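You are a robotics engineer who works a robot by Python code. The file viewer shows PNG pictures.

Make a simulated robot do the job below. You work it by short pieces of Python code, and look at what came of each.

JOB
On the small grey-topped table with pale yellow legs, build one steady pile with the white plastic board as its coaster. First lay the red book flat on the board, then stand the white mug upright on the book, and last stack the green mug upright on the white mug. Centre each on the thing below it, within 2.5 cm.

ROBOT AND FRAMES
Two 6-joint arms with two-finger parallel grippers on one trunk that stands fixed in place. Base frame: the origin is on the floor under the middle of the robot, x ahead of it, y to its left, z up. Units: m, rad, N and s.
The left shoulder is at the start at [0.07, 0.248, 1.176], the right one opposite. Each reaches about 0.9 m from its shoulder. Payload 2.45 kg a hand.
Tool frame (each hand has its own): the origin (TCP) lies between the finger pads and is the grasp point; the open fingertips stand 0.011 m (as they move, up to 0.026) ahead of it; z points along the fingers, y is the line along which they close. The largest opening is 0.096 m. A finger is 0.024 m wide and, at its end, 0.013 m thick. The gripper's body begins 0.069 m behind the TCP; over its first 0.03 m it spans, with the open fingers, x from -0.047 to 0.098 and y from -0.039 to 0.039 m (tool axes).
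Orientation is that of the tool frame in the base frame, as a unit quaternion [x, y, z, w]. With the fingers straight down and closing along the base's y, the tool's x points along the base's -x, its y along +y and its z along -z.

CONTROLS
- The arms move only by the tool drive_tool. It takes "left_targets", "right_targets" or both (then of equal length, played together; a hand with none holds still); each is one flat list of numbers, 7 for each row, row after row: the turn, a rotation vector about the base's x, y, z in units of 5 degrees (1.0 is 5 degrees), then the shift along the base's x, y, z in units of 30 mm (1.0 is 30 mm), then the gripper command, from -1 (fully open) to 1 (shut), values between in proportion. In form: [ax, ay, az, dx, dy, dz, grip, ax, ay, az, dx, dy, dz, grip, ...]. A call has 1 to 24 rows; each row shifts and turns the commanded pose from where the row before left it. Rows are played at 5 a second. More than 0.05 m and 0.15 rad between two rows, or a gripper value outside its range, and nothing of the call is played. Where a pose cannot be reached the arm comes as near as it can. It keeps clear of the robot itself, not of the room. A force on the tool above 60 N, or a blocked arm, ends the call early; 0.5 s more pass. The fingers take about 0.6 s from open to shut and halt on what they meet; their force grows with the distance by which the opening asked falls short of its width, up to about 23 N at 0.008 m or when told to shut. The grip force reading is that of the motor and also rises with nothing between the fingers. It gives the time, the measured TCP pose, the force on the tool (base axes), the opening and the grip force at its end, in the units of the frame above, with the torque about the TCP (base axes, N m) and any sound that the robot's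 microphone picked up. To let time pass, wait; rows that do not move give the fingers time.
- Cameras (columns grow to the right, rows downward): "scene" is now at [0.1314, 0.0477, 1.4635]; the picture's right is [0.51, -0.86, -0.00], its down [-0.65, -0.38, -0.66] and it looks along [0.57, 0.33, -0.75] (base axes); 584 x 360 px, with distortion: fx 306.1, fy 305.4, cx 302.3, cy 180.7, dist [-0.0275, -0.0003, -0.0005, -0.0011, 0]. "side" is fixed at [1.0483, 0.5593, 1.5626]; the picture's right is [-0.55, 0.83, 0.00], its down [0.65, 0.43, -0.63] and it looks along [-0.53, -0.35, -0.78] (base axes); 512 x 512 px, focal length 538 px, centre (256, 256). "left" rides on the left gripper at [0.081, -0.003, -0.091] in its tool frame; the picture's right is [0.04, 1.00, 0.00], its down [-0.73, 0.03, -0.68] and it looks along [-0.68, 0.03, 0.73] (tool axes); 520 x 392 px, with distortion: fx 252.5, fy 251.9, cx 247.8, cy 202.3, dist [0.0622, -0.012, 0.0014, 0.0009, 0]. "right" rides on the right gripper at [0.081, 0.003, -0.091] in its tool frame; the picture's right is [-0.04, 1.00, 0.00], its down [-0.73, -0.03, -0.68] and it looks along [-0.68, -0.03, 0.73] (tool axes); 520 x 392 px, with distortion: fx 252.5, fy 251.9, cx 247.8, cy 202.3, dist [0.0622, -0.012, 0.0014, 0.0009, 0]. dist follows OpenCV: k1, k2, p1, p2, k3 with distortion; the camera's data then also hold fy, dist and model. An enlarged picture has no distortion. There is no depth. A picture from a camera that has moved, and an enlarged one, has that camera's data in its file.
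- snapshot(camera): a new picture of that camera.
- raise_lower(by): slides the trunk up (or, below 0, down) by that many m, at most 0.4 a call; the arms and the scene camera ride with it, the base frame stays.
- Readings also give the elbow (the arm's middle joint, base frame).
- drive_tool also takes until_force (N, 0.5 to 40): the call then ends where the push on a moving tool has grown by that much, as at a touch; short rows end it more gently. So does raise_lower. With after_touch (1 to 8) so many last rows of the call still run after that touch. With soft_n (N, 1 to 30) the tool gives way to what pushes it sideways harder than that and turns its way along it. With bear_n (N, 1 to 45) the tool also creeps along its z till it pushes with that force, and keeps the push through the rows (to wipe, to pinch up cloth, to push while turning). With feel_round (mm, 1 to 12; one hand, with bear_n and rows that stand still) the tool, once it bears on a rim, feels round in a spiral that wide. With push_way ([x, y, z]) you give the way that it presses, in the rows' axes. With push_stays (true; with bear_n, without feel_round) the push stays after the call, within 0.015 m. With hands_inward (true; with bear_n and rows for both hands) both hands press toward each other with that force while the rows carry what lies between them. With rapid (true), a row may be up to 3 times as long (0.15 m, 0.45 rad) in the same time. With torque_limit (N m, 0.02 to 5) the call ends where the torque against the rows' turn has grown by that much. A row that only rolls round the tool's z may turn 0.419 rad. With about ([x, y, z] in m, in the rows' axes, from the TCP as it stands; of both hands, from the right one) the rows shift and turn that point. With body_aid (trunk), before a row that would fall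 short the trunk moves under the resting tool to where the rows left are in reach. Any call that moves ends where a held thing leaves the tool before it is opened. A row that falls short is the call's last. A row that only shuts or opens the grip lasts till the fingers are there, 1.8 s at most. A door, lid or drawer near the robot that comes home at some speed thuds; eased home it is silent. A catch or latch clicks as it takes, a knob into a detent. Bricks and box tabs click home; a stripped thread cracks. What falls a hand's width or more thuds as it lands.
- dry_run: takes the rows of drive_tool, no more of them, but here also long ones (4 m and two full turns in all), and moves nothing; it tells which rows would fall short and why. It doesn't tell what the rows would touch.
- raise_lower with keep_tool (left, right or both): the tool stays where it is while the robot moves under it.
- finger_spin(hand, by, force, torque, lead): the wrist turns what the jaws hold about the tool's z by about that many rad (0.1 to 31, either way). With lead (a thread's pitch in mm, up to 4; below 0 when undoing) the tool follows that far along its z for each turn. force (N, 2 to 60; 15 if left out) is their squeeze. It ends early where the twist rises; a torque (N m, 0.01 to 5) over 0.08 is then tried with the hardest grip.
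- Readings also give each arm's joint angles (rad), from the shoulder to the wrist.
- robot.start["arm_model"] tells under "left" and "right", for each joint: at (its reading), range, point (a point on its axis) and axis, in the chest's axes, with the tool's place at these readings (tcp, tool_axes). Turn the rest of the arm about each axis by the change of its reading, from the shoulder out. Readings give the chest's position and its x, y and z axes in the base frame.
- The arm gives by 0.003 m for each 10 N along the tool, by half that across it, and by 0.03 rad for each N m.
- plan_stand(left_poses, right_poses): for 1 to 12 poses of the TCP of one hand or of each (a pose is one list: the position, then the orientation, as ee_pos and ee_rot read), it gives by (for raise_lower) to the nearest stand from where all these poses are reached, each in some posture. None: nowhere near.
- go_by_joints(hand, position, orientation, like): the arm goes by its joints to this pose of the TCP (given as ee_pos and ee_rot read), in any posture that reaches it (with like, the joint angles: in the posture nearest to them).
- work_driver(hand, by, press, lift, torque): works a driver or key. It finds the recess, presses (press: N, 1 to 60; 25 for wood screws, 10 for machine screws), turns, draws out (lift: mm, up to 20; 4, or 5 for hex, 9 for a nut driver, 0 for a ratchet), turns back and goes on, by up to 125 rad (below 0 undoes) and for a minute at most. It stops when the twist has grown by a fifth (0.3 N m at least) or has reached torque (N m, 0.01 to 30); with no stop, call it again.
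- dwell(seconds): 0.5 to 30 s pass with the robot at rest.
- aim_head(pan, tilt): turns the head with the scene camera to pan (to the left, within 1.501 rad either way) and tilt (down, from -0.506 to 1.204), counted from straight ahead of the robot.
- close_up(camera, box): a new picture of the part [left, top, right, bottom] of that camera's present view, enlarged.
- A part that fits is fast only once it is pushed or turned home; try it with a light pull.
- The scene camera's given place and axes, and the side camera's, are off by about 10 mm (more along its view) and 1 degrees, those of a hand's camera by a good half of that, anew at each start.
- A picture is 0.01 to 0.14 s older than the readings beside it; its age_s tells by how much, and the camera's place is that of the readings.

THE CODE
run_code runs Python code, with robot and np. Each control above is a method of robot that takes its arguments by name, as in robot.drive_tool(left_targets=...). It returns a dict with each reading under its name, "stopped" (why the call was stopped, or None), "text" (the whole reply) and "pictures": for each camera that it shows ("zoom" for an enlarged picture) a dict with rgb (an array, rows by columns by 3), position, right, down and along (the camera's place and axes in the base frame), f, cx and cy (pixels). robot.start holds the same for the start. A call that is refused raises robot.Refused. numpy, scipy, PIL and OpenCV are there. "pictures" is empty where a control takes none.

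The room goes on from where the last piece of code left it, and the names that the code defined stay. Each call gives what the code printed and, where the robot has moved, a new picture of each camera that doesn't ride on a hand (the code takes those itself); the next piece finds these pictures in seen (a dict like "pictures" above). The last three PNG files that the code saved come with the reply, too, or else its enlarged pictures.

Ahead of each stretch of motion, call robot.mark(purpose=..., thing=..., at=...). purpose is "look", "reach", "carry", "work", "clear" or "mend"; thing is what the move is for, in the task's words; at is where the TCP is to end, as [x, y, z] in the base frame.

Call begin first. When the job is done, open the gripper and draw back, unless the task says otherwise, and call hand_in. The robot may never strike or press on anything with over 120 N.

Request:
begin()

```text
The code runs in /workdir/runs/start0.
time: 0.0
left_ee_pos: [0.4238, 0.4882, 1.0568]
left_ee_rot: [0.0, 1.0, 0.0, 0.0]
left_force: [0.9, -0.8, -0.3]
left_ft_torque: [0.03, 0.01, 0.02]
left_finger_gap: 0.096
left_finger_force: 0.0
left_joint angles: [2.971, 1.014, 0.0, 1.983, -1.117, -1.197, 0.374]
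left_elbow: [0.1355, 0.5686, 1.3662]
right_ee_pos: [0.6609, -0.0962, 1.0104]
right_ee_rot: [-0.001, 1.0, -0.001, 0.0]
right_force: [0.1, 1.0, -0.2]
right_ft_torque: [0.02, 0.01, -0.01]
right_finger_gap: 0.0965
right_finger_force: 0.0
right_joint angles: [2.192, -0.29, 0.0, 1.178, 0.199, -1.002, 0.129]
right_elbow: [0.3816, -0.1403, 1.3583]
trunk travel left (down, up): [-0.66, 0.18]
chest position: [0.0052, 0.0019, 1.1753]
chest axes: [[1.0, 0.0, -0.0036], [0.0, 1.0, -0.0021], [0.0036, 0.0021, 1.0]]
head pan, tilt: [0.531, 0.85]
at 0 s; pictures: scene, side
```

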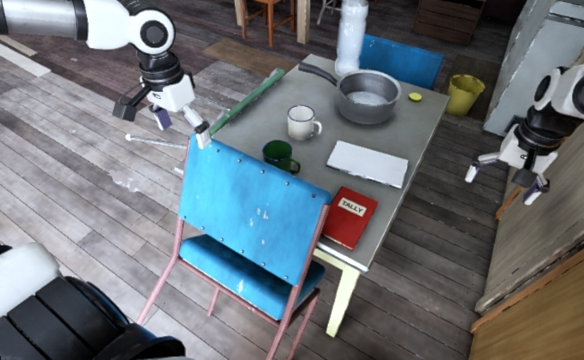

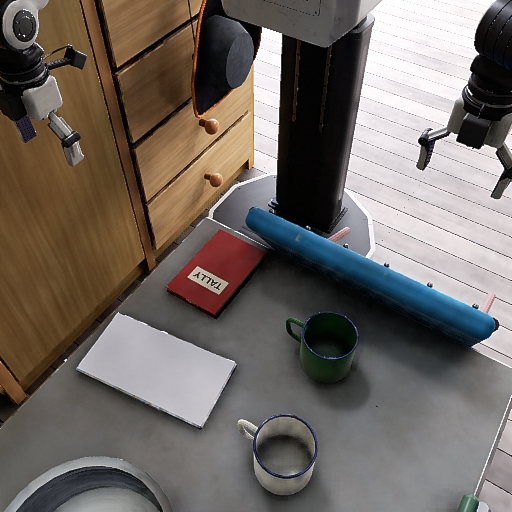

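```python
import numpy as np, cv2
from PIL import Image
s=robot.start
print(s.keys())
for k,v in s['pictures'].items():
    print(k,{a:(b if a!='rgb' else b.shape) for a,b in v.items()})
print(s['arm_model'])
def save(p,name,scale=1):
    im=Image.fromarray(p['rgb'] if isinstance(p,dict) else p)
    if scale!=1: im=im.resize((int(im.width*scale),int(im.height*scale)),Image.LANCZOS)
    im.save(name)
save(s['pictures']['scene'],'scene0.png',2)
save(s['pictures']['side'],'side0.png',2)
```

```text
dict_keys(['stopped', 'text', 'time', 'left_ee_pos', 'left_ee_rot', 'left_force', 'left_ft_torque', 'left_finger_gap', 'left_finger_force', 'left_joint angles', 'left_elbow', 'right_ee_pos', 'right_ee_rot', 'right_force', 'right_ft_torque', 'right_finger_gap', 'right_finger_force', 'right_joint angles', 'right_elbow', 'trunk travel left (down, up)', 'chest position', 'chest axes', 'head pan, tilt', 'pictures', 'arm_model'])
scene {'position': array([0.1314, 0.0477, 1.4635]), 'right': array([ 5.066e-01, -8.622e-01, -1.000e-04]), 'down': array([-0.6505, -0.3822, -0.6564]), 'along': array([ 0.5659,  0.3326, -0.7544]), 'f': 306.1, 'cx': 302.3, 'cy': 180.7, 'fy': 305.4, 'dist': array([-0.0275, -0.0003, -0.0005, -0.0011,  0.    ]), 'model': 'radial', 'age_s': 0.111, 'rgb': (360, 584, 3)}
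right {'position': array([ 0.5804, -0.093 ,  1.1005]), 'right': array([ 0.0406,  0.9992, -0.0011]), 'down': array([ 0.7336, -0.029 ,  0.6789]), 'along': array([ 0.6783, -0.0284, -0.7342]), 'f': 252.5, 'cx': 247.8, 'cy': 202.3, 'fy': 251.9, 'dist': array([ 0.0622, -0.012 ,  0.0014,  0.0009,  0.    ]), 'model': 'radial', 'age_s': 0.131, 'rgb': (392, 520, 3)}
left {'position': array([0.3431, 0.4849, 1.1466]), 'right': array([-3.940e-02,  9.992e-01, -9.000e-04]), 'down': array([0.7353, 0.0297, 0.6772]), 'along': array([ 0.6767,  0.0261, -0.7359]), 'f': 252.5, 'cx': 247.8, 'cy': 202.3, 'fy': 251.9, 'dist': array([ 0.0622, -0.012 ,  0.0014,  0.0009,  0.    ]), 'model': 'radial', 'age_s': 0.109, 'rgb': (392, 520, 3)}
side {'position': array([1.0483, 0.5593, 1.5626]), 'right': array([-0.5511,  0.8344,  0.    ]), 'down': array([ 0.6469,  0.4273, -0.6316]), 'along': array([-0.527 , -0.3481, -0.7753]), 'f': 537.5, 'cx': 256.0, 'cy': 256.0, 'age_s': 0.115, 'rgb': (512, 512, 3)}
{'left': {'at': [2.97125, 1.01386, 0.0, 1.98217, -1.11788, -1.1966, 0.37333], 'range': [[-1.15192, 2.96706], [-0.40143, 2.56563], [0.0, 0.0], [0.03491, 2.51327], [-2.86234, 2.86234], [-2.00713, 2.00713], [-3.00197, 3.00197]], 'point': [[0.0657, 0.1735, 0.0008], [0.0657, 0.2458, 0.001], [0.0756, 0.3414, 0.06], [0.1292, 0.5644, 0.1924], [0.2305, 0.5548, 0.1692], [0.4143, 0.4831, 0.0928], [0.4147, 0.4833, 0.0378]], 'axis': [[0.0, -1.0, -0.0021], [-0.9861, -0.0003, 0.1659], [0.0, 0.0, 0.0], [-0.1408, 0.5303, -0.836], [-0.8688, 0.3387, 0.3612], [-0.3652, -0.9309, -0.0055], [-0.0064, -0.0034, 1.0]], 'slides': [False, False, False, False, False, False, False], 'tcp': [0.4157, 0.4838, -0.1138], 'tool_axes': [[-1.0, 0.0005, -0.0064], [0.0004, 1.0, 0.0034], [0.0064, 0.0034, -1.0]]}, 'right': {'at': [2.19248, -0.2892, 0.0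, 1.17757, 0.19914, -1.00112, 0.1295], 'range': [[-1.15192, 2.96706], [-0.40143, 2.56563], [0.0, 0.0], [0.03491, 2.51327], [-2.86234, 2.86234], [-2.00713, 2.00713], [-3.00197, 3.00197]], 'point': [[0.0657, -0.1783, 0.0001], [0.0657, -0.2506, 0.0], [0.1534, -0.2186, 0.0633], [0.3759, -0.1439, 0.1859], [0.4747, -0.1248, 0.1584], [0.6521, -0.1014, 0.0455], [0.6525, -0.1012, -0.0095]], 'axis': [[0.0, -1.0, -0.0021], [0.5853, 0.0017, -0.8108], [0.0, 0.0, 0.0], [-0.2312, 0.9588, -0.1649], [0.8384, 0.1103, -0.5338], [0.129, -0.9916, -0.0024], [0.0063, 0.0032, -1.0]], 'slides': [False, False, False, False, False, False, False], 'tcp': [0.6534, -0.1008, -0.1611], 'tool_axes': [[-1.0, 0.0002, -0.0063], [0.0002, 1.0, 0.0032], [0.0063, 0.0032, -1.0]]}}
at 0 s; pictures: scene0.png, side0.png
```

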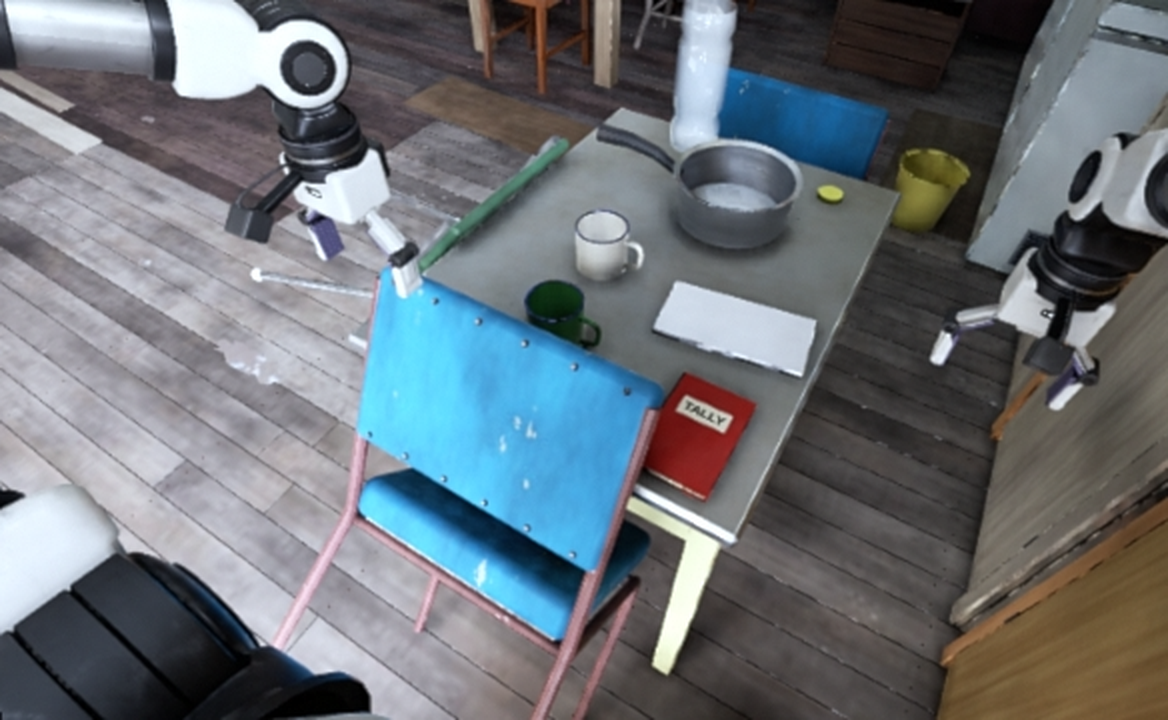

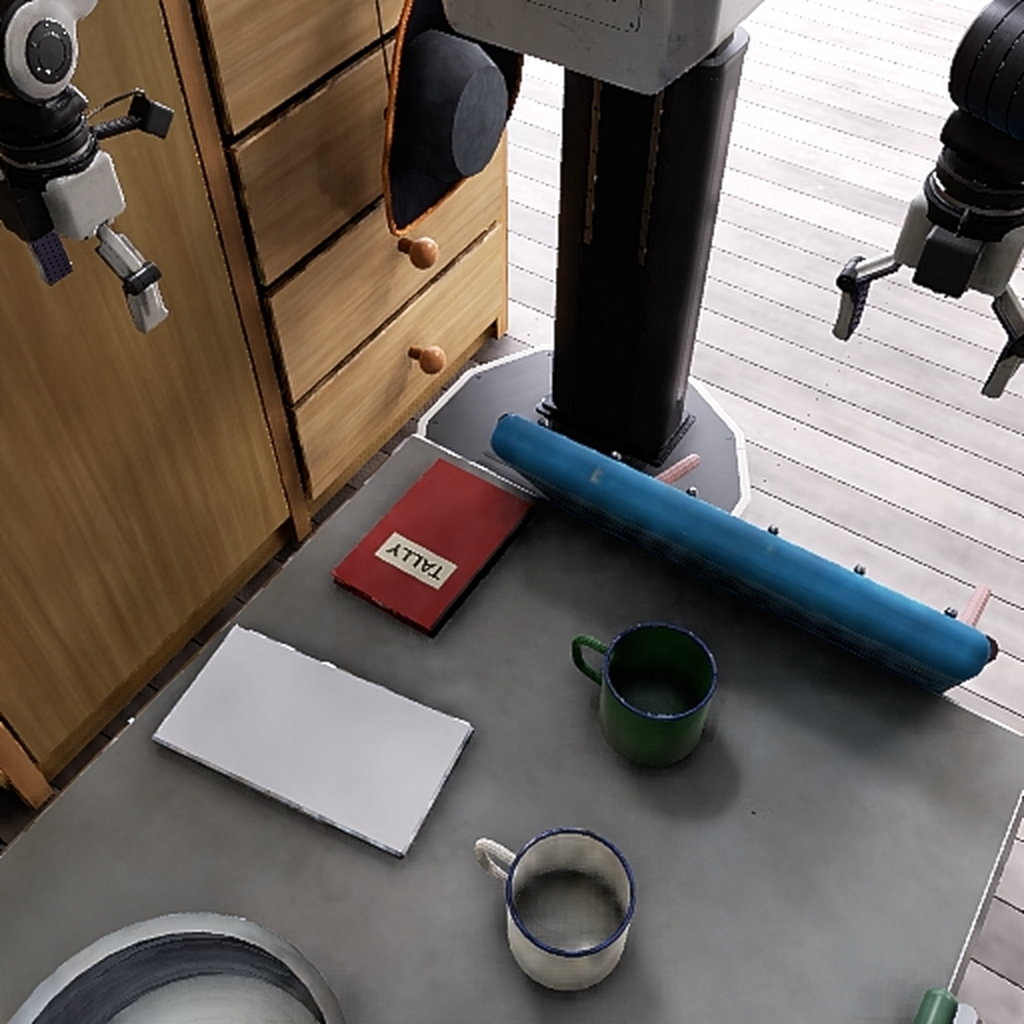

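```python
save(s['pictures']['left'],'left0.png',2)
save(s['pictures']['right'],'right0.png',2)
r=robot.close_up(camera='side',box=[150,205,285,340])
zb_side=r['pictures']['zoom']; print({a:(b if a!='rgb' else b.shape) for a,b in zb_side.items()})
save(zb_side,'zb_side.png')
```

```text
{'position': array([1.0483, 0.5593, 1.5626]), 'right': array([-0.5511,  0.8344,  0.    ]), 'down': array([ 0.6469,  0.4273, -0.6316]), 'along': array([-0.527 , -0.3481, -0.7753]), 'f': 2038.4, 'cx': 402.0, 'cy': 193.4, 'age_s': 0.115, 'rgb': (512, 512, 3)}
at 0 s; pictures: left0.png, right0.png, zb_side.png
```

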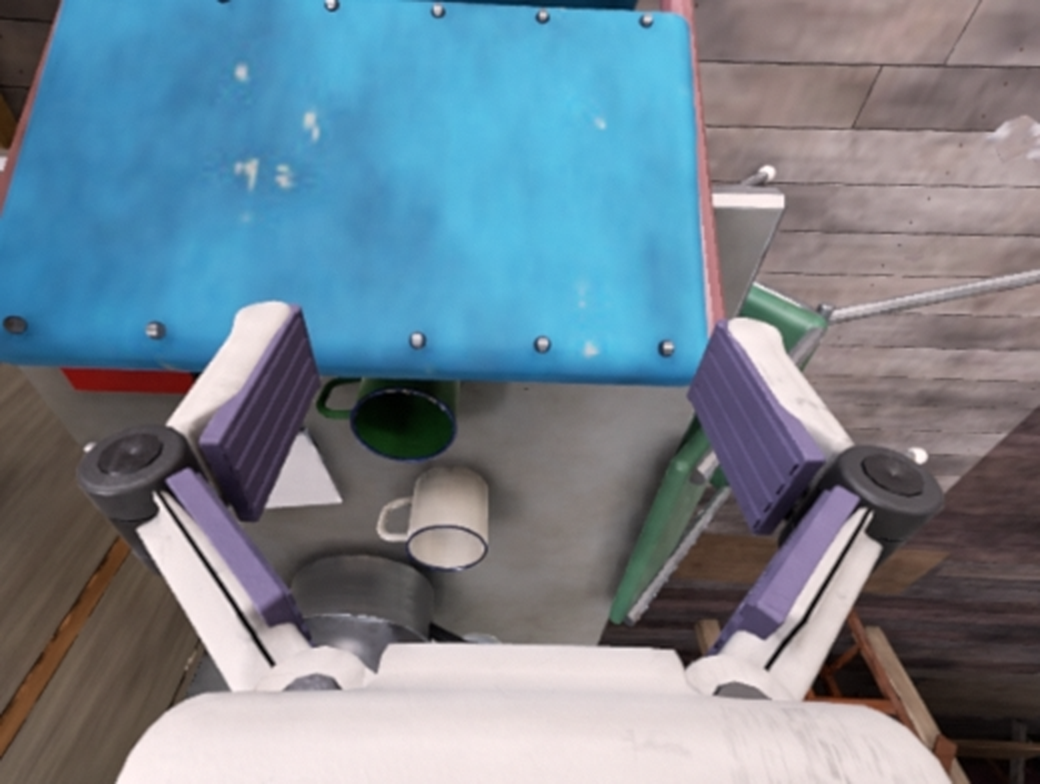

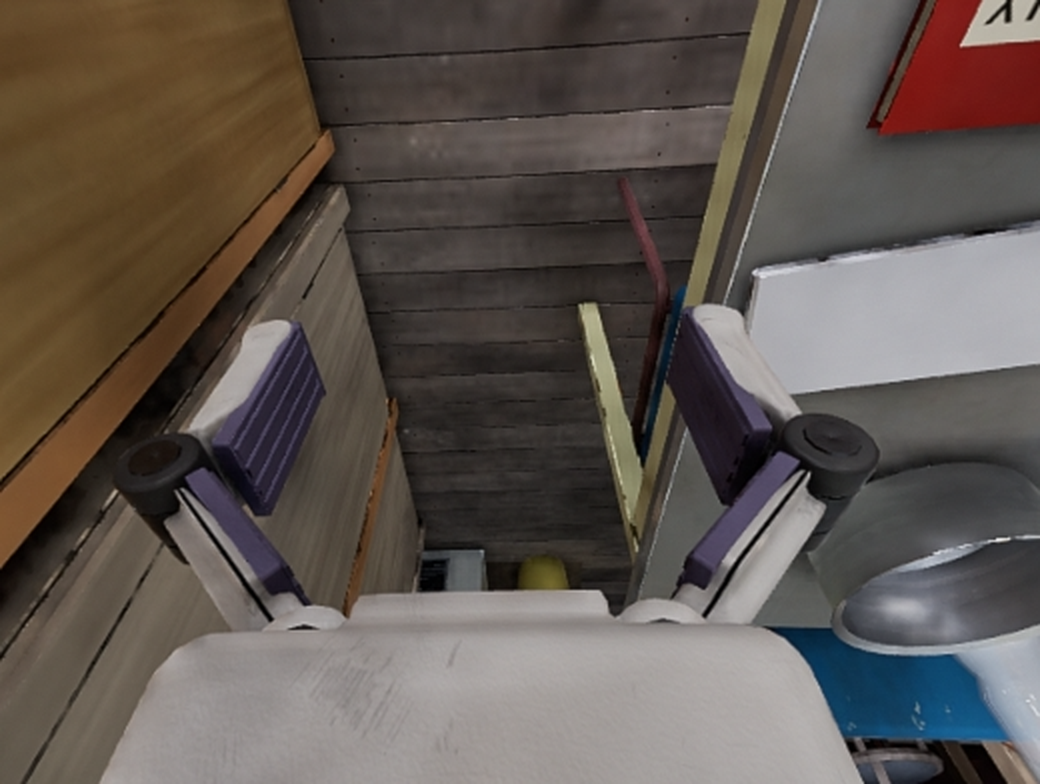

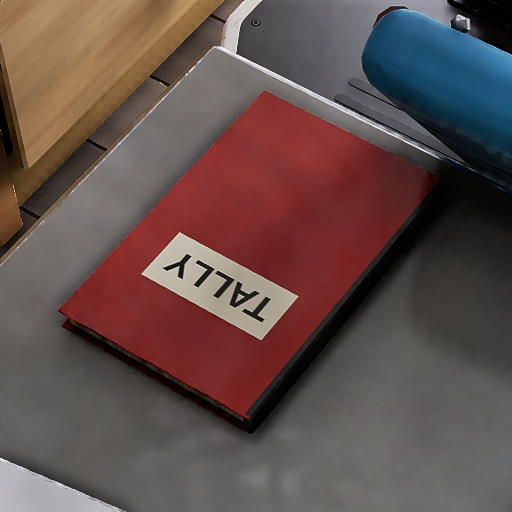

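```python
def zoom(cam,box,name,scale=2):
    r=robot.close_up(camera=cam,box=box)
    z=r['pictures']['zoom']; save(z,name,scale); print(name,z['rgb'].shape,z['f'],z['cx'],z['cy'])
    return z
zb_scene=zoom('scene',[300,175,400,275],'zb_scene.png')
zbo_scene=zoom('scene',[315,120,420,200],'zbo_scene.png')
zbo_side=zoom('side',[65,285,245,445],'zbo_side.png')
```

```text
zb_scene.png (359, 584, 3) 1090.4 120.8 20.2
zbo_scene.png (359, 584, 3) 1364.2 -0.3 272.5
zbo_side.png (512, 512, 3) 1528.8 543.3 -54.0
at 0 s; pictures: zb_scene.png, zbo_scene.png, zbo_side.png
```

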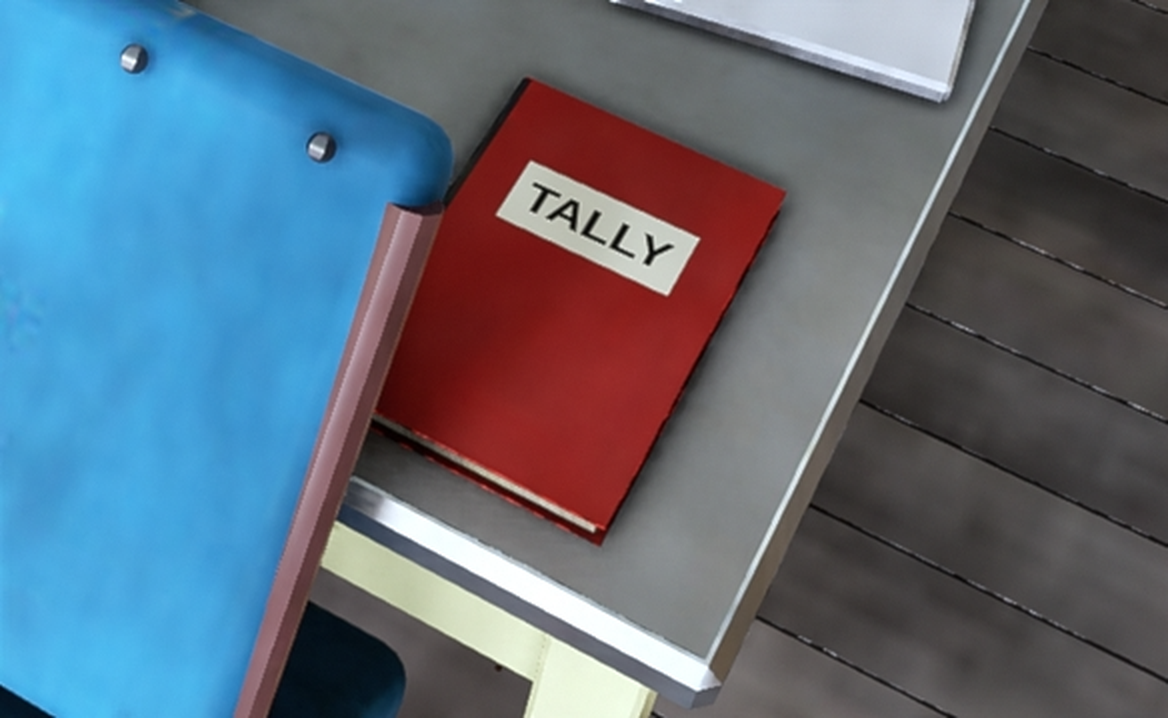

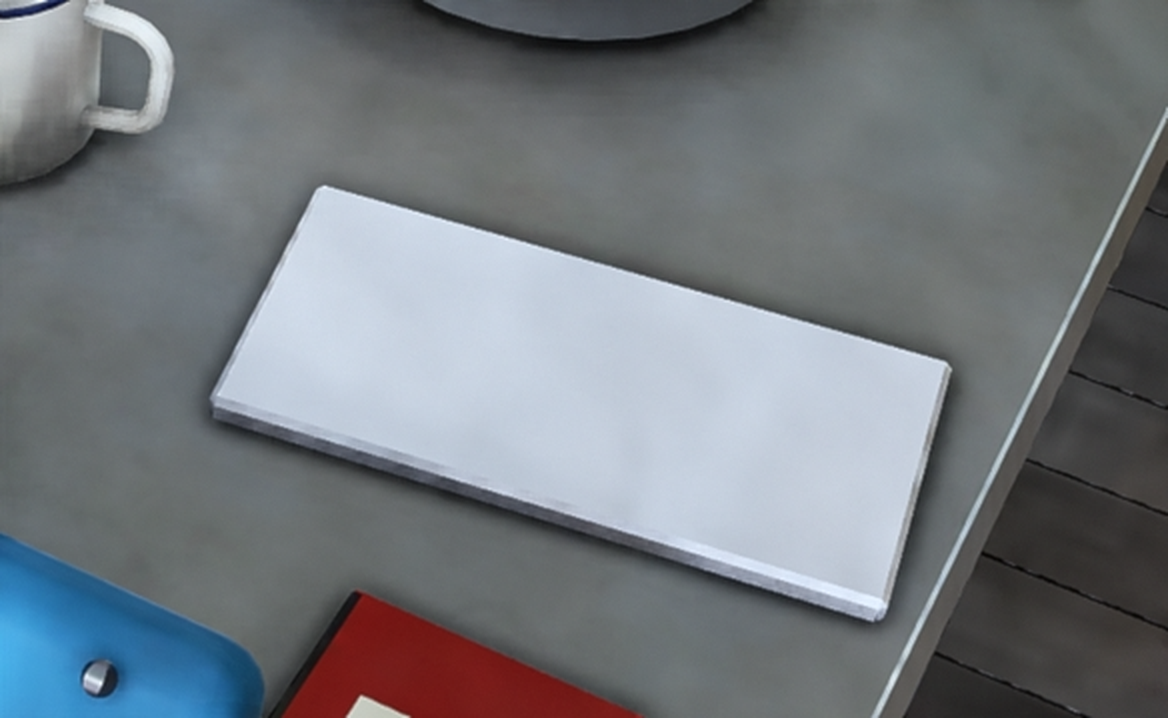

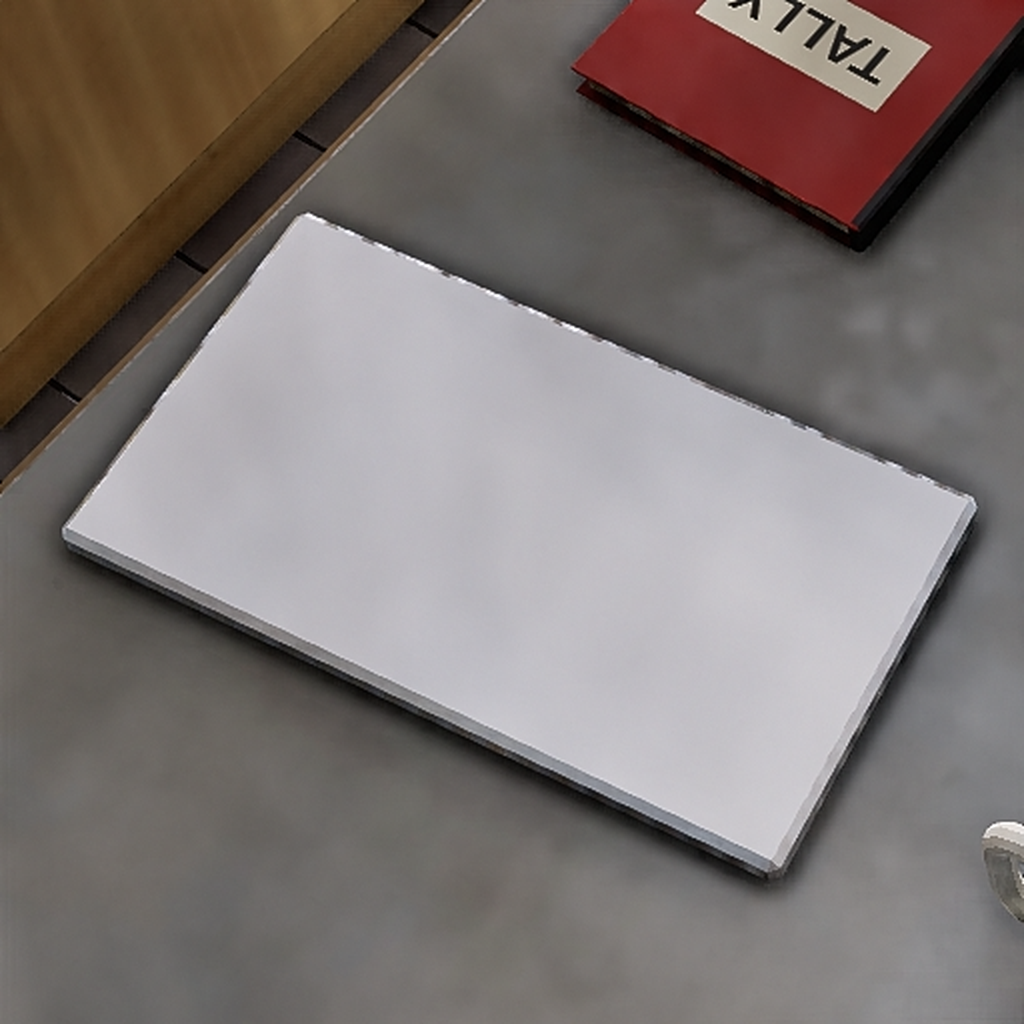

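```python
zm_scene=zoom('scene',[245,95,345,180],'zm_scene.png')
zg_side=zoom('side',[270,295,375,400],'zg_side.png')
zw_side=zoom('side',[228,402,333,507],'zw_side.png')
```

```text
zm_scene.png (359, 584, 3) 1287.2 322.5 362.2
zg_side.png (512, 512, 3) 2620.8 -68.3 -190.2
zw_side.png (512, 512, 3) 2620.8 136.5 -711.9
at 0 s; pictures: zm_scene.png, zg_side.png, zw_side.png
```

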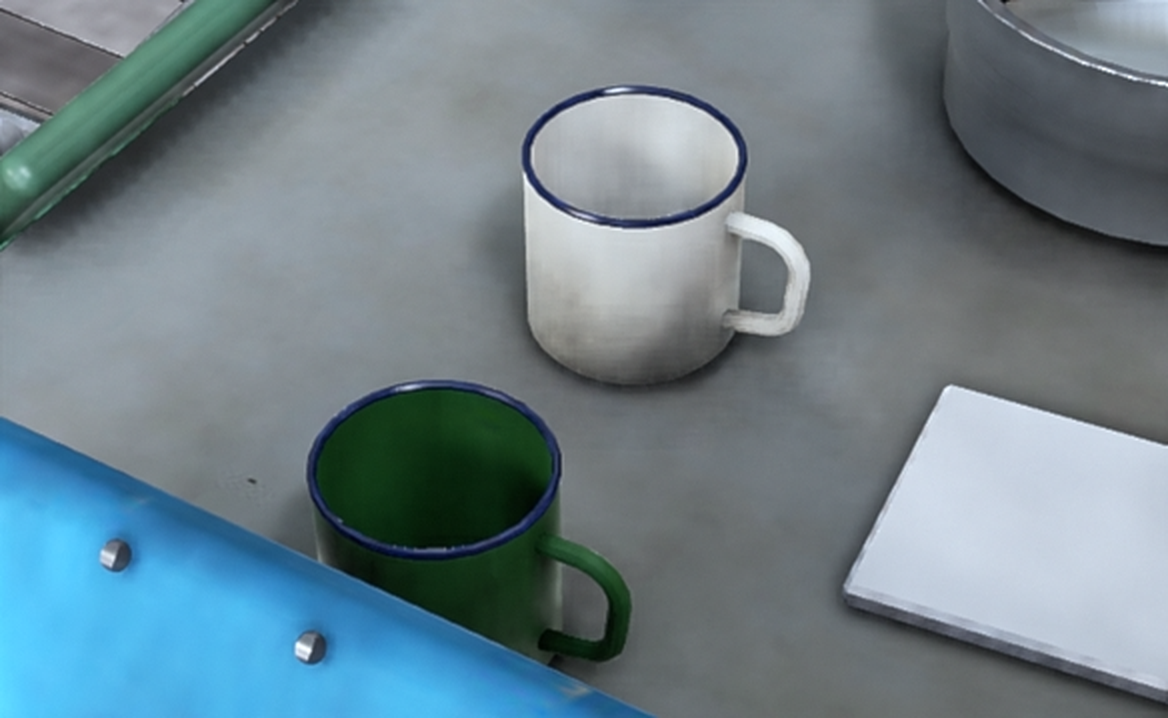

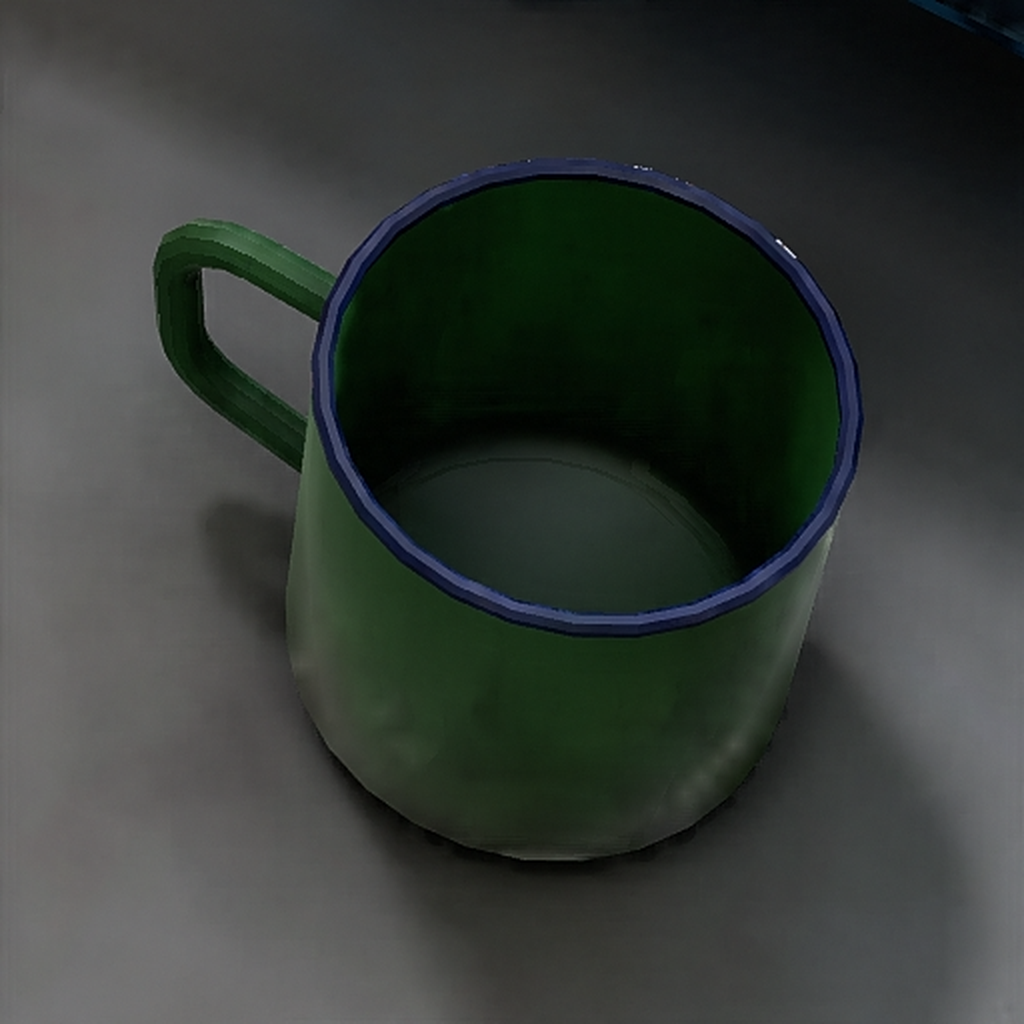

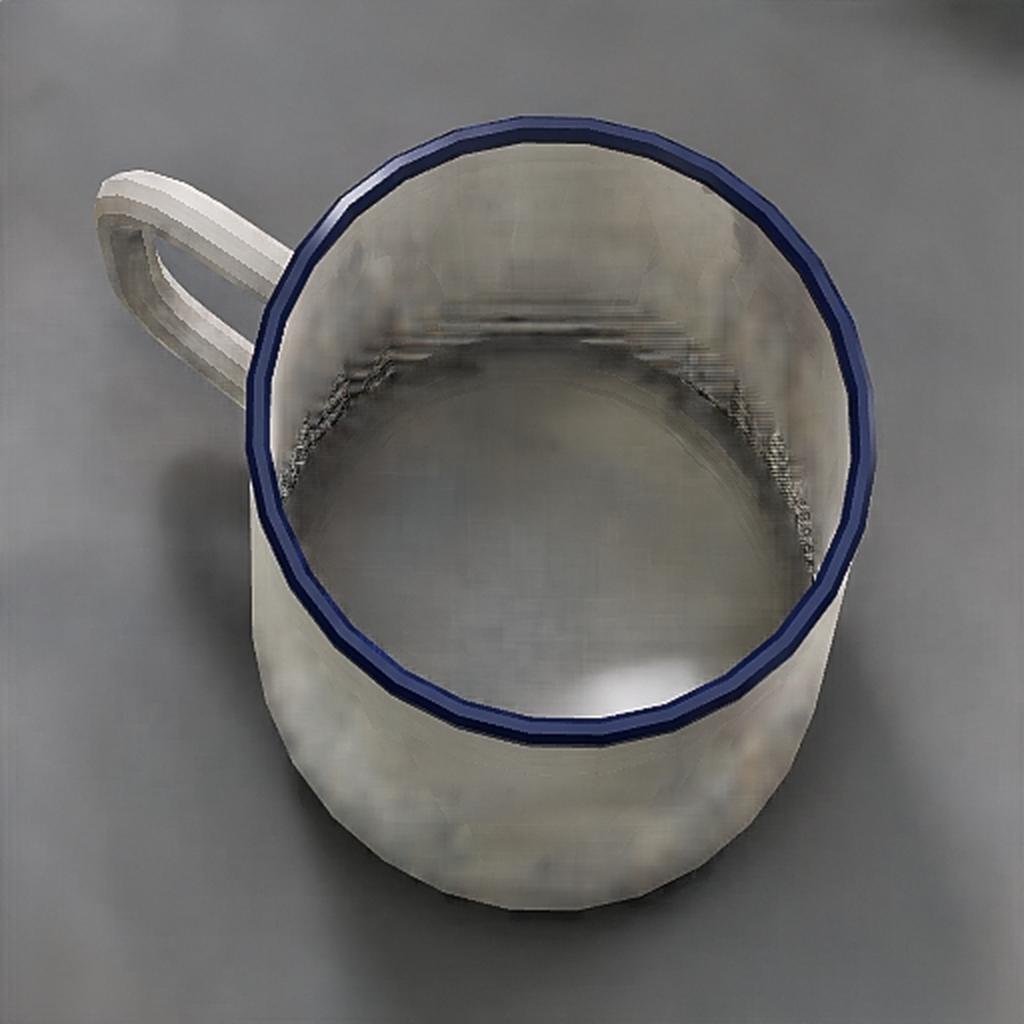

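```python
zr0=zoom('right',[340,0,520,210],'zr0.png')
zl0=zoom('left',[130,170,270,300],'zl0.png')
save(zb_side,'zb_side.png',2)
```

```text
zr0.png (392, 520, 3) 486.2 13.4 376.8
zl0.png (392, 520, 3) 765.6 402.8 97.9
at 0 s; pictures: zr0.png, zl0.png, zb_side.png
```

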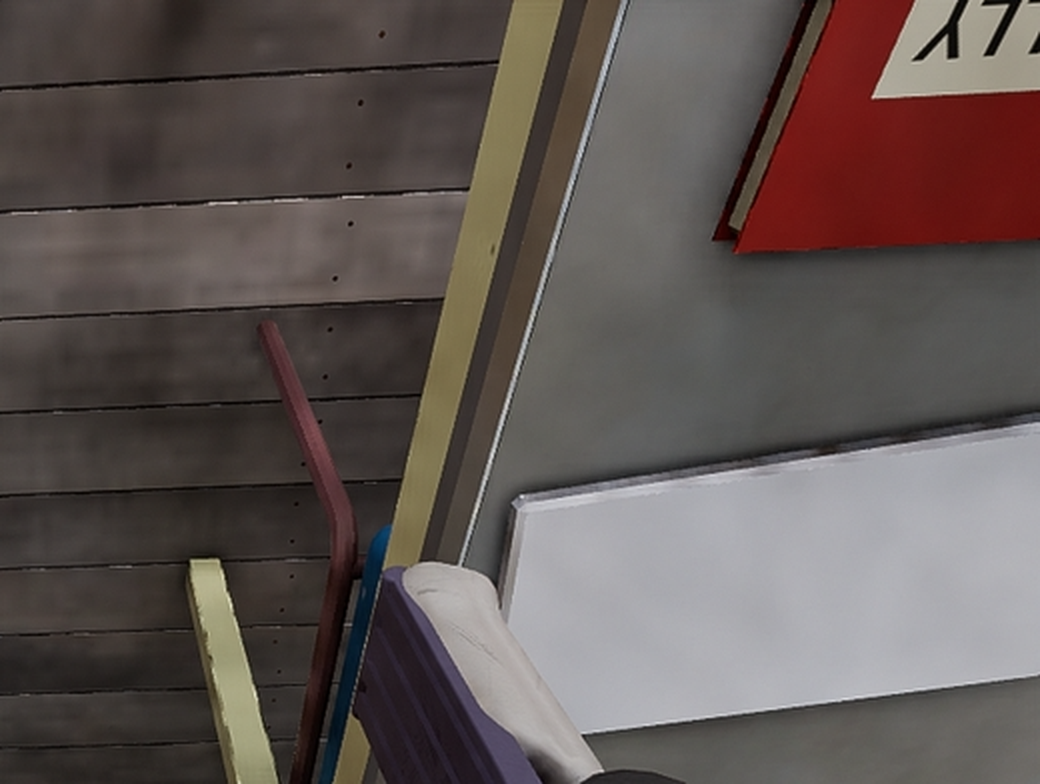

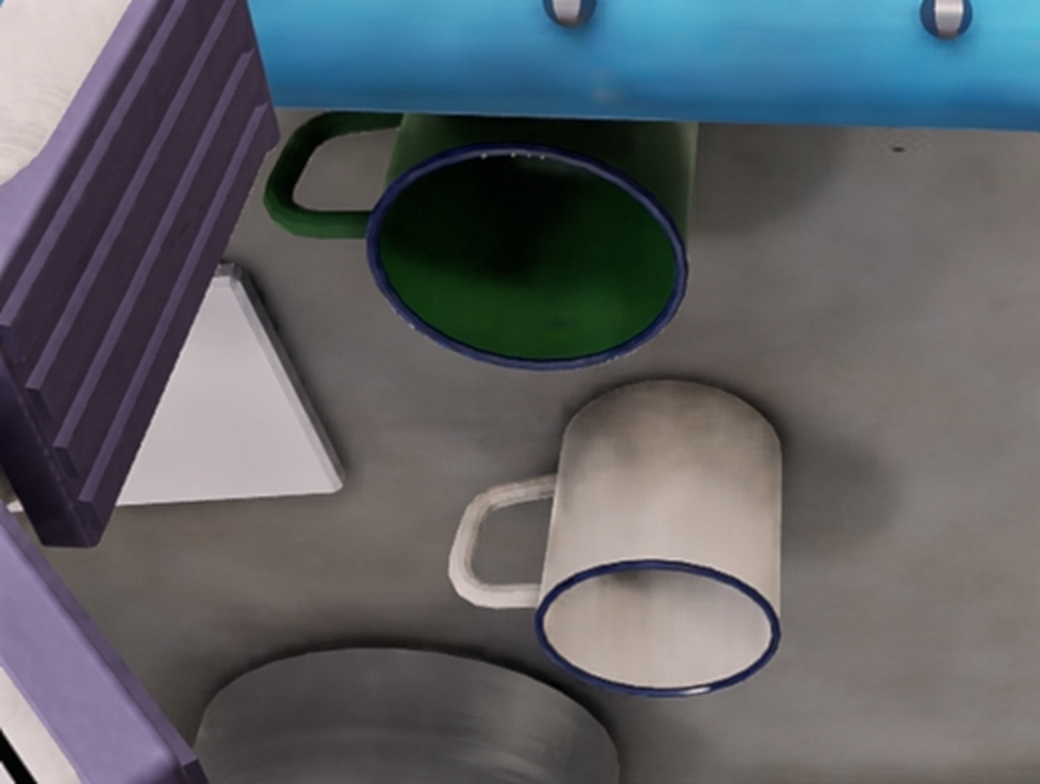

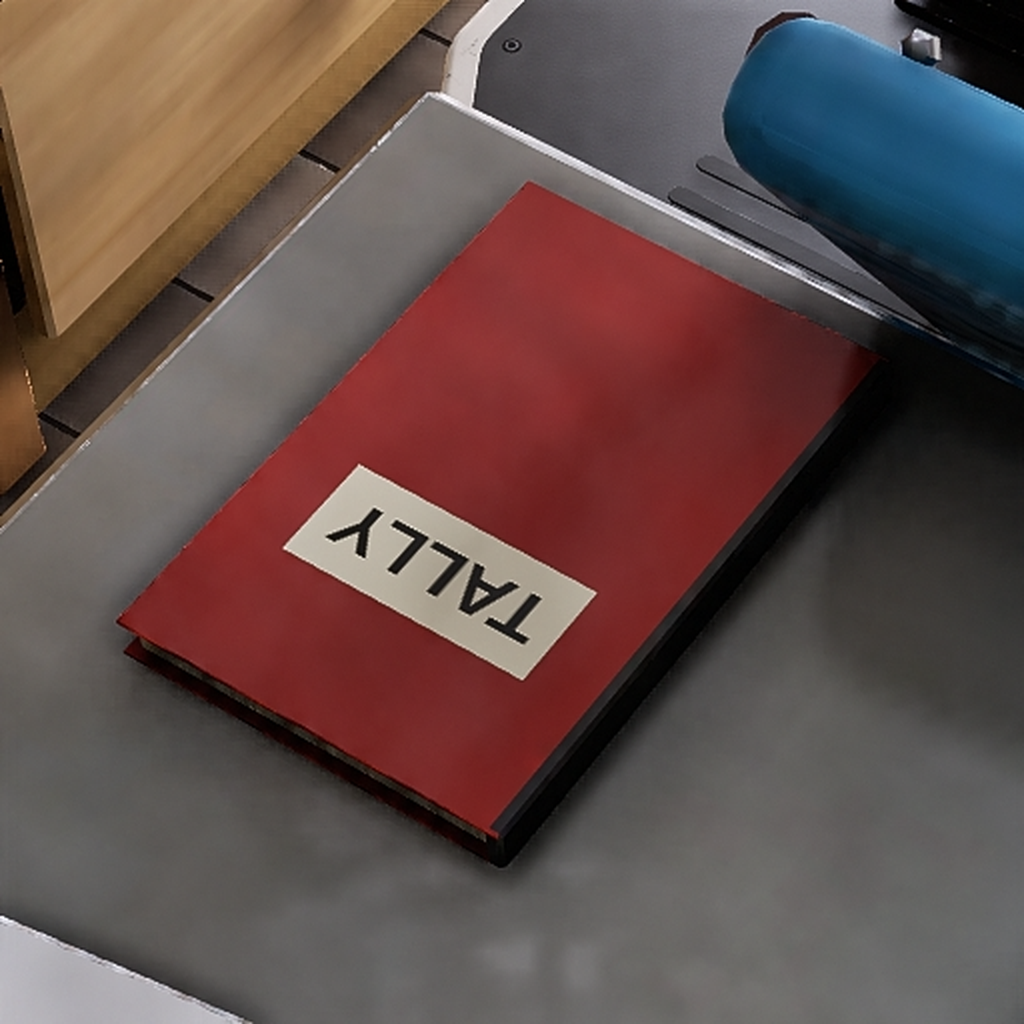

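```python
from scipy.spatial.transform import Rotation as Rot
from scipy.optimize import least_squares
np.set_printoptions(precision=4,suppress=True,linewidth=160)
def camR(p): return np.array([p['right'],p['down'],p['along']]).T
CORR={c:np.zeros(6) for c in ['scene','side','left','right']}
def pose(p,cam,corr=None):
    c=(corr or CORR)[cam]
    R=camR(p); U,_,Vt=np.linalg.svd(R); R=U@Vt
    return np.array(p['position'])+R@c[:3], R@Rot.from_rotvec(c[3:]).as_matrix()
def proj(p,cam,X,corr=None):
    t,R=pose(p,cam,corr)
    Xc=(np.atleast_2d(X)-t)@R
    x=Xc[:,0]/Xc[:,2]; y=Xc[:,1]/Xc[:,2]
    if 'dist' in p:
        k1,k2,p1,p2,k3=p['dist']; r2=x*x+y*y; d=1+k1*r2+k2*r2*r2+k3*r2**3
        x,y=x*d+2*p1*x*y+p2*(r2+2*x*x), y*d+p1*(r2+2*y*y)+2*p2*x*y
    return np.stack([p['f']*x+p['cx'],p.get('fy',p['f'])*y+p['cy']],1)
def ray(p,cam,uv,corr=None):
    t,R=pose(p,cam,corr)
    K=np.array([[p['f'],0,p['cx']],[0,p.get('fy',p['f']),p['cy']],[0,0,1.]])
    xy=cv2.undistortPoints(np.array(uv,float).reshape(-1,1,2),K,np.array(p.get('dist',np.zeros(5)),float)).reshape(-1,2)
    d=np.c_[xy,np.ones(len(xy))]@R.T
    return t,d/np.linalg.norm(d,axis=1,keepdims=True)
def onz(p,cam,uv,z,sc=2):
    t,d=ray(p,cam,np.array(uv,float)/sc)
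    return np.squeeze(t+d*((z-t[2])/d[:,2:3]))
def tri(obs,corr=None):
    A=np.zeros((3,3));b=np.zeros(3)
    for p,cam,uv in obs:
        t,d=ray(p,cam,np.array(uv)/2,corr); d=d[0]
        M=np.eye(3)-np.outer(d,d);A+=M;b+=M@t
    return np.linalg.solve(A,b)
P0=s['pictures']
OBS={
'B_nr':[(zb_side,'side',(528,181)),(zb_scene,'scene',(607,529))],
'B_fr':[(zb_side,'side',(117,622)),(zb_scene,'scene',(786,191)),(zr0,'right',(735,253))],
'B_fl':[(zb_side,'side',(503,836)),(zb_scene,'scene',(525,78))],
'Bb_fr':[(zb_side,'side',(124,654)),(zr0,'right',(713,239))],
'L_nl':[(zb_side,'side',(597,593)),(zb_scene,'scene',(496,215))],
'L_fl':[(zb_side,'side',(524,680)),(zb_scene,'scene',(531,160))],
'L_fr':[(zb_side,'side',(283,548)),(zb_scene,'scene',(700,238)),(zr0,'right',(872,98))],
'L_nr':[(zb_side,'side',(359,464)),(zb_scene,'scene',(668,296))],
'P_nr':[(zbo_side,'side',(305,215)),(zbo_scene,'scene',(882,600)),(zr0,'right',(521,505))],
'P_fr':[(zbo_side,'side',(67,527)),(zbo_scene,'scene',(946,364))],
'P_fl':[(zbo_side,'side',(775,861)),(zbo_scene,'scene',(325,187)),(zl0,'left',(337,489))],
'P_nl':[(zbo_side,'side',(968,500)),(zbo_scene,'scene',(219,397)),(zl0,'left',(230,277))],
'T_nr':[(zb_side,'side',(429,96)),(zb_scene,'scene',(708,664))],
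'spot':[(P0['side'],'side',(753,812)),(zm_scene,'scene',(252,482)),(zl0,'left',(898,149))],
'riv3':[(zm_scene,'scene',(310,648)),(zl0,'left',(570,3)),(P0['side'],'side',(773,530))],
}
for k,o in OBS.items():
    X=tri(o); print(k,X,[ (proj(p,c,X)[0]*2-np.array(uv)).round(0) for p,c,uv in o])
```

```text
B_nr [0.5077 0.1215 0.7945] [array([10.,  2.]), array([ 8., -0.])]
B_fr [0.6742 0.1187 0.7901] [array([-6., 12.]), array([12., 10.]), array([26., -4.])]
B_fl [0.6719 0.2324 0.7976] [array([7., 1.]), array([ 4., -0.])]
Bb_fr [0.6725 0.1148 0.775 ] [array([-13.,   5.]), array([ 10., -10.])]
L_nl [0.6055 0.2119 0.7976] [array([10.,  1.]), array([ 6., -0.])]
L_fl [0.6353 0.2121 0.7983] [array([8., 1.]), array([ 5., -0.])]
L_fr [0.6363 0.1383 0.7904] [array([-5., 14.]), array([12., 11.]), array([32., -6.])]
L_nr [0.6051 0.1417 0.7963] [array([8., 2.]), array([ 6., -0.])]
P_nr [0.7584 0.0829 0.7867] [array([-8.,  6.]), array([11., 16.]), array([21.,  3.])]
P_fr [0.8711 0.1031 0.7935] [array([-0., -0.]), array([-0.,  0.])]
P_fl [0.8379 0.3246 0.7925] [array([ 2., -1.]), array([ 0., 17.]), array([ 4., 16.])]
P_nl [0.7239 0.3079 0.7913] [array([ 8., -2.]), array([ 3., 20.]), array([ 5., 21.])]
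T_nr [0.4873 0.0737 0.7796] [array([10.,  2.]), array([ 8., -0.])]
spot [0.662  0.528  0.7864] [array([ 5., -1.]), array([ 8., 19.]), array([ 5., 21.])]
riv3 [0.5218 0.4306 0.8991] [array([-105.,  -23.]), array([-75.,   1.]), array([-26.,  12.])]
at 0 s; pictures: none, as the robot has not moved
```

```python
zgr_scene=zoom('scene',[455,130,565,215],'zgr_scene.png')
zgl_scene=zoom('scene',[130,80,230,160],'zgl_scene.png')
zgr_side=zoom('side',[0,75,100,175],'zgr_side.png')
```

```text
zgr_scene.png (359, 584, 3) 1260.5 -580.2 213.8
zgl_scene.png (359, 584, 3) 1355.5 837.2 451.2
zgr_side.png (512, 512, 3) 2751.9 1310.7 926.7
at 0 s; pictures: zgr_scene.png, zgl_scene.png, zgr_side.png
```

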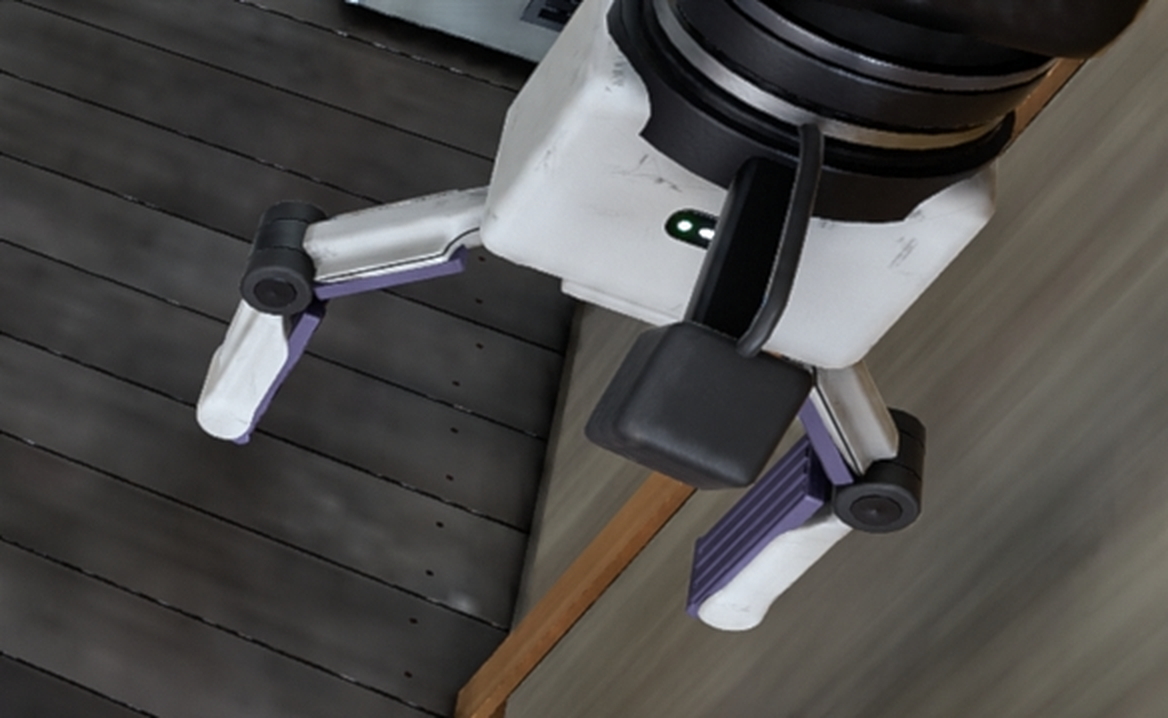

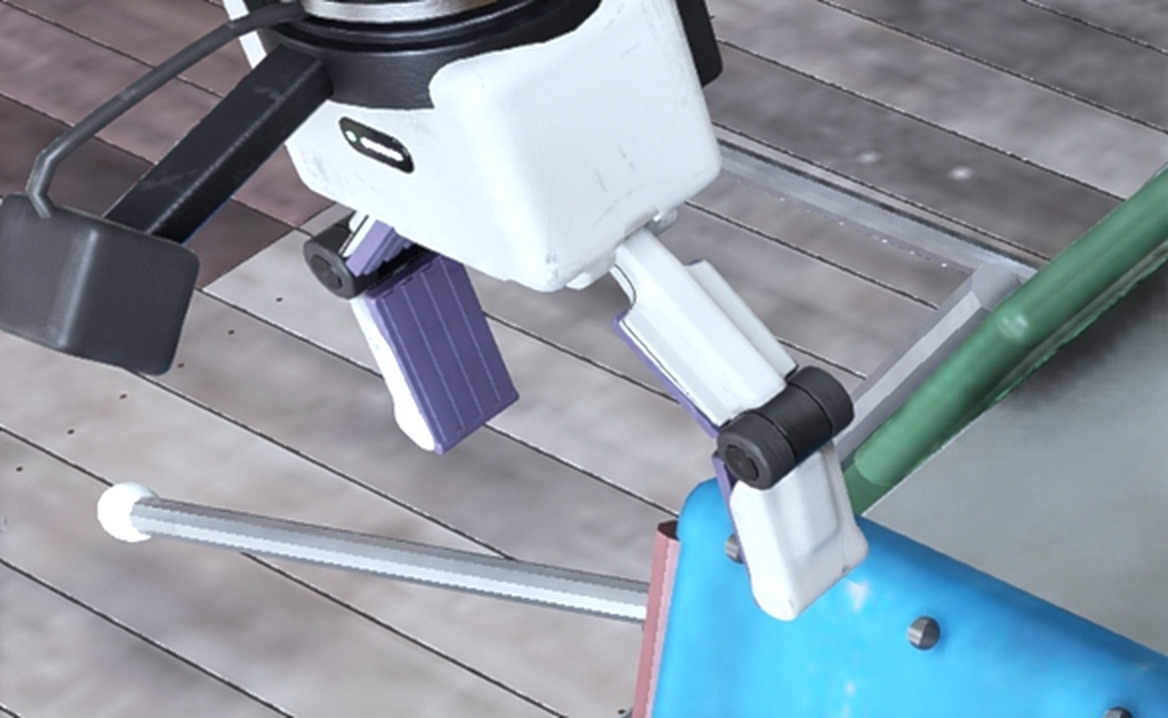

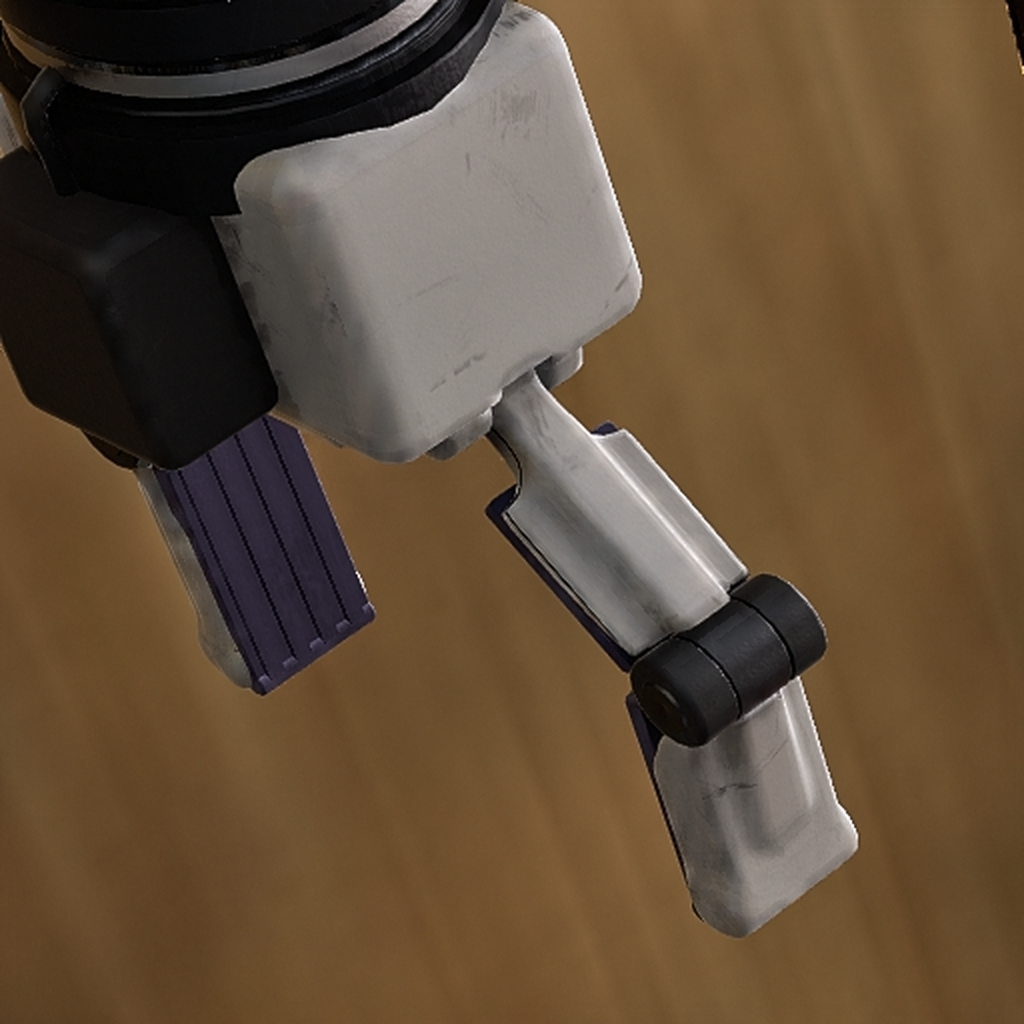

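```python
zgl_side=zoom('side',[407,105,512,210],'zgl_side.png')
zc_side=zoom('side',[235,150,512,400],'zc_side.png')
zc_scene=zoom('scene',[165,125,375,300],'zc_scene.png')
```

```text
zgl_side.png (512, 512, 3) 2620.8 -736.3 736.3
zc_side.png (512, 512, 3) 993.4 38.8 220.9
zc_scene.png (359, 584, 3) 621.9 358.2 113.9
at 0 s; pictures: zgl_side.png, zc_side.png, zc_scene.png
```

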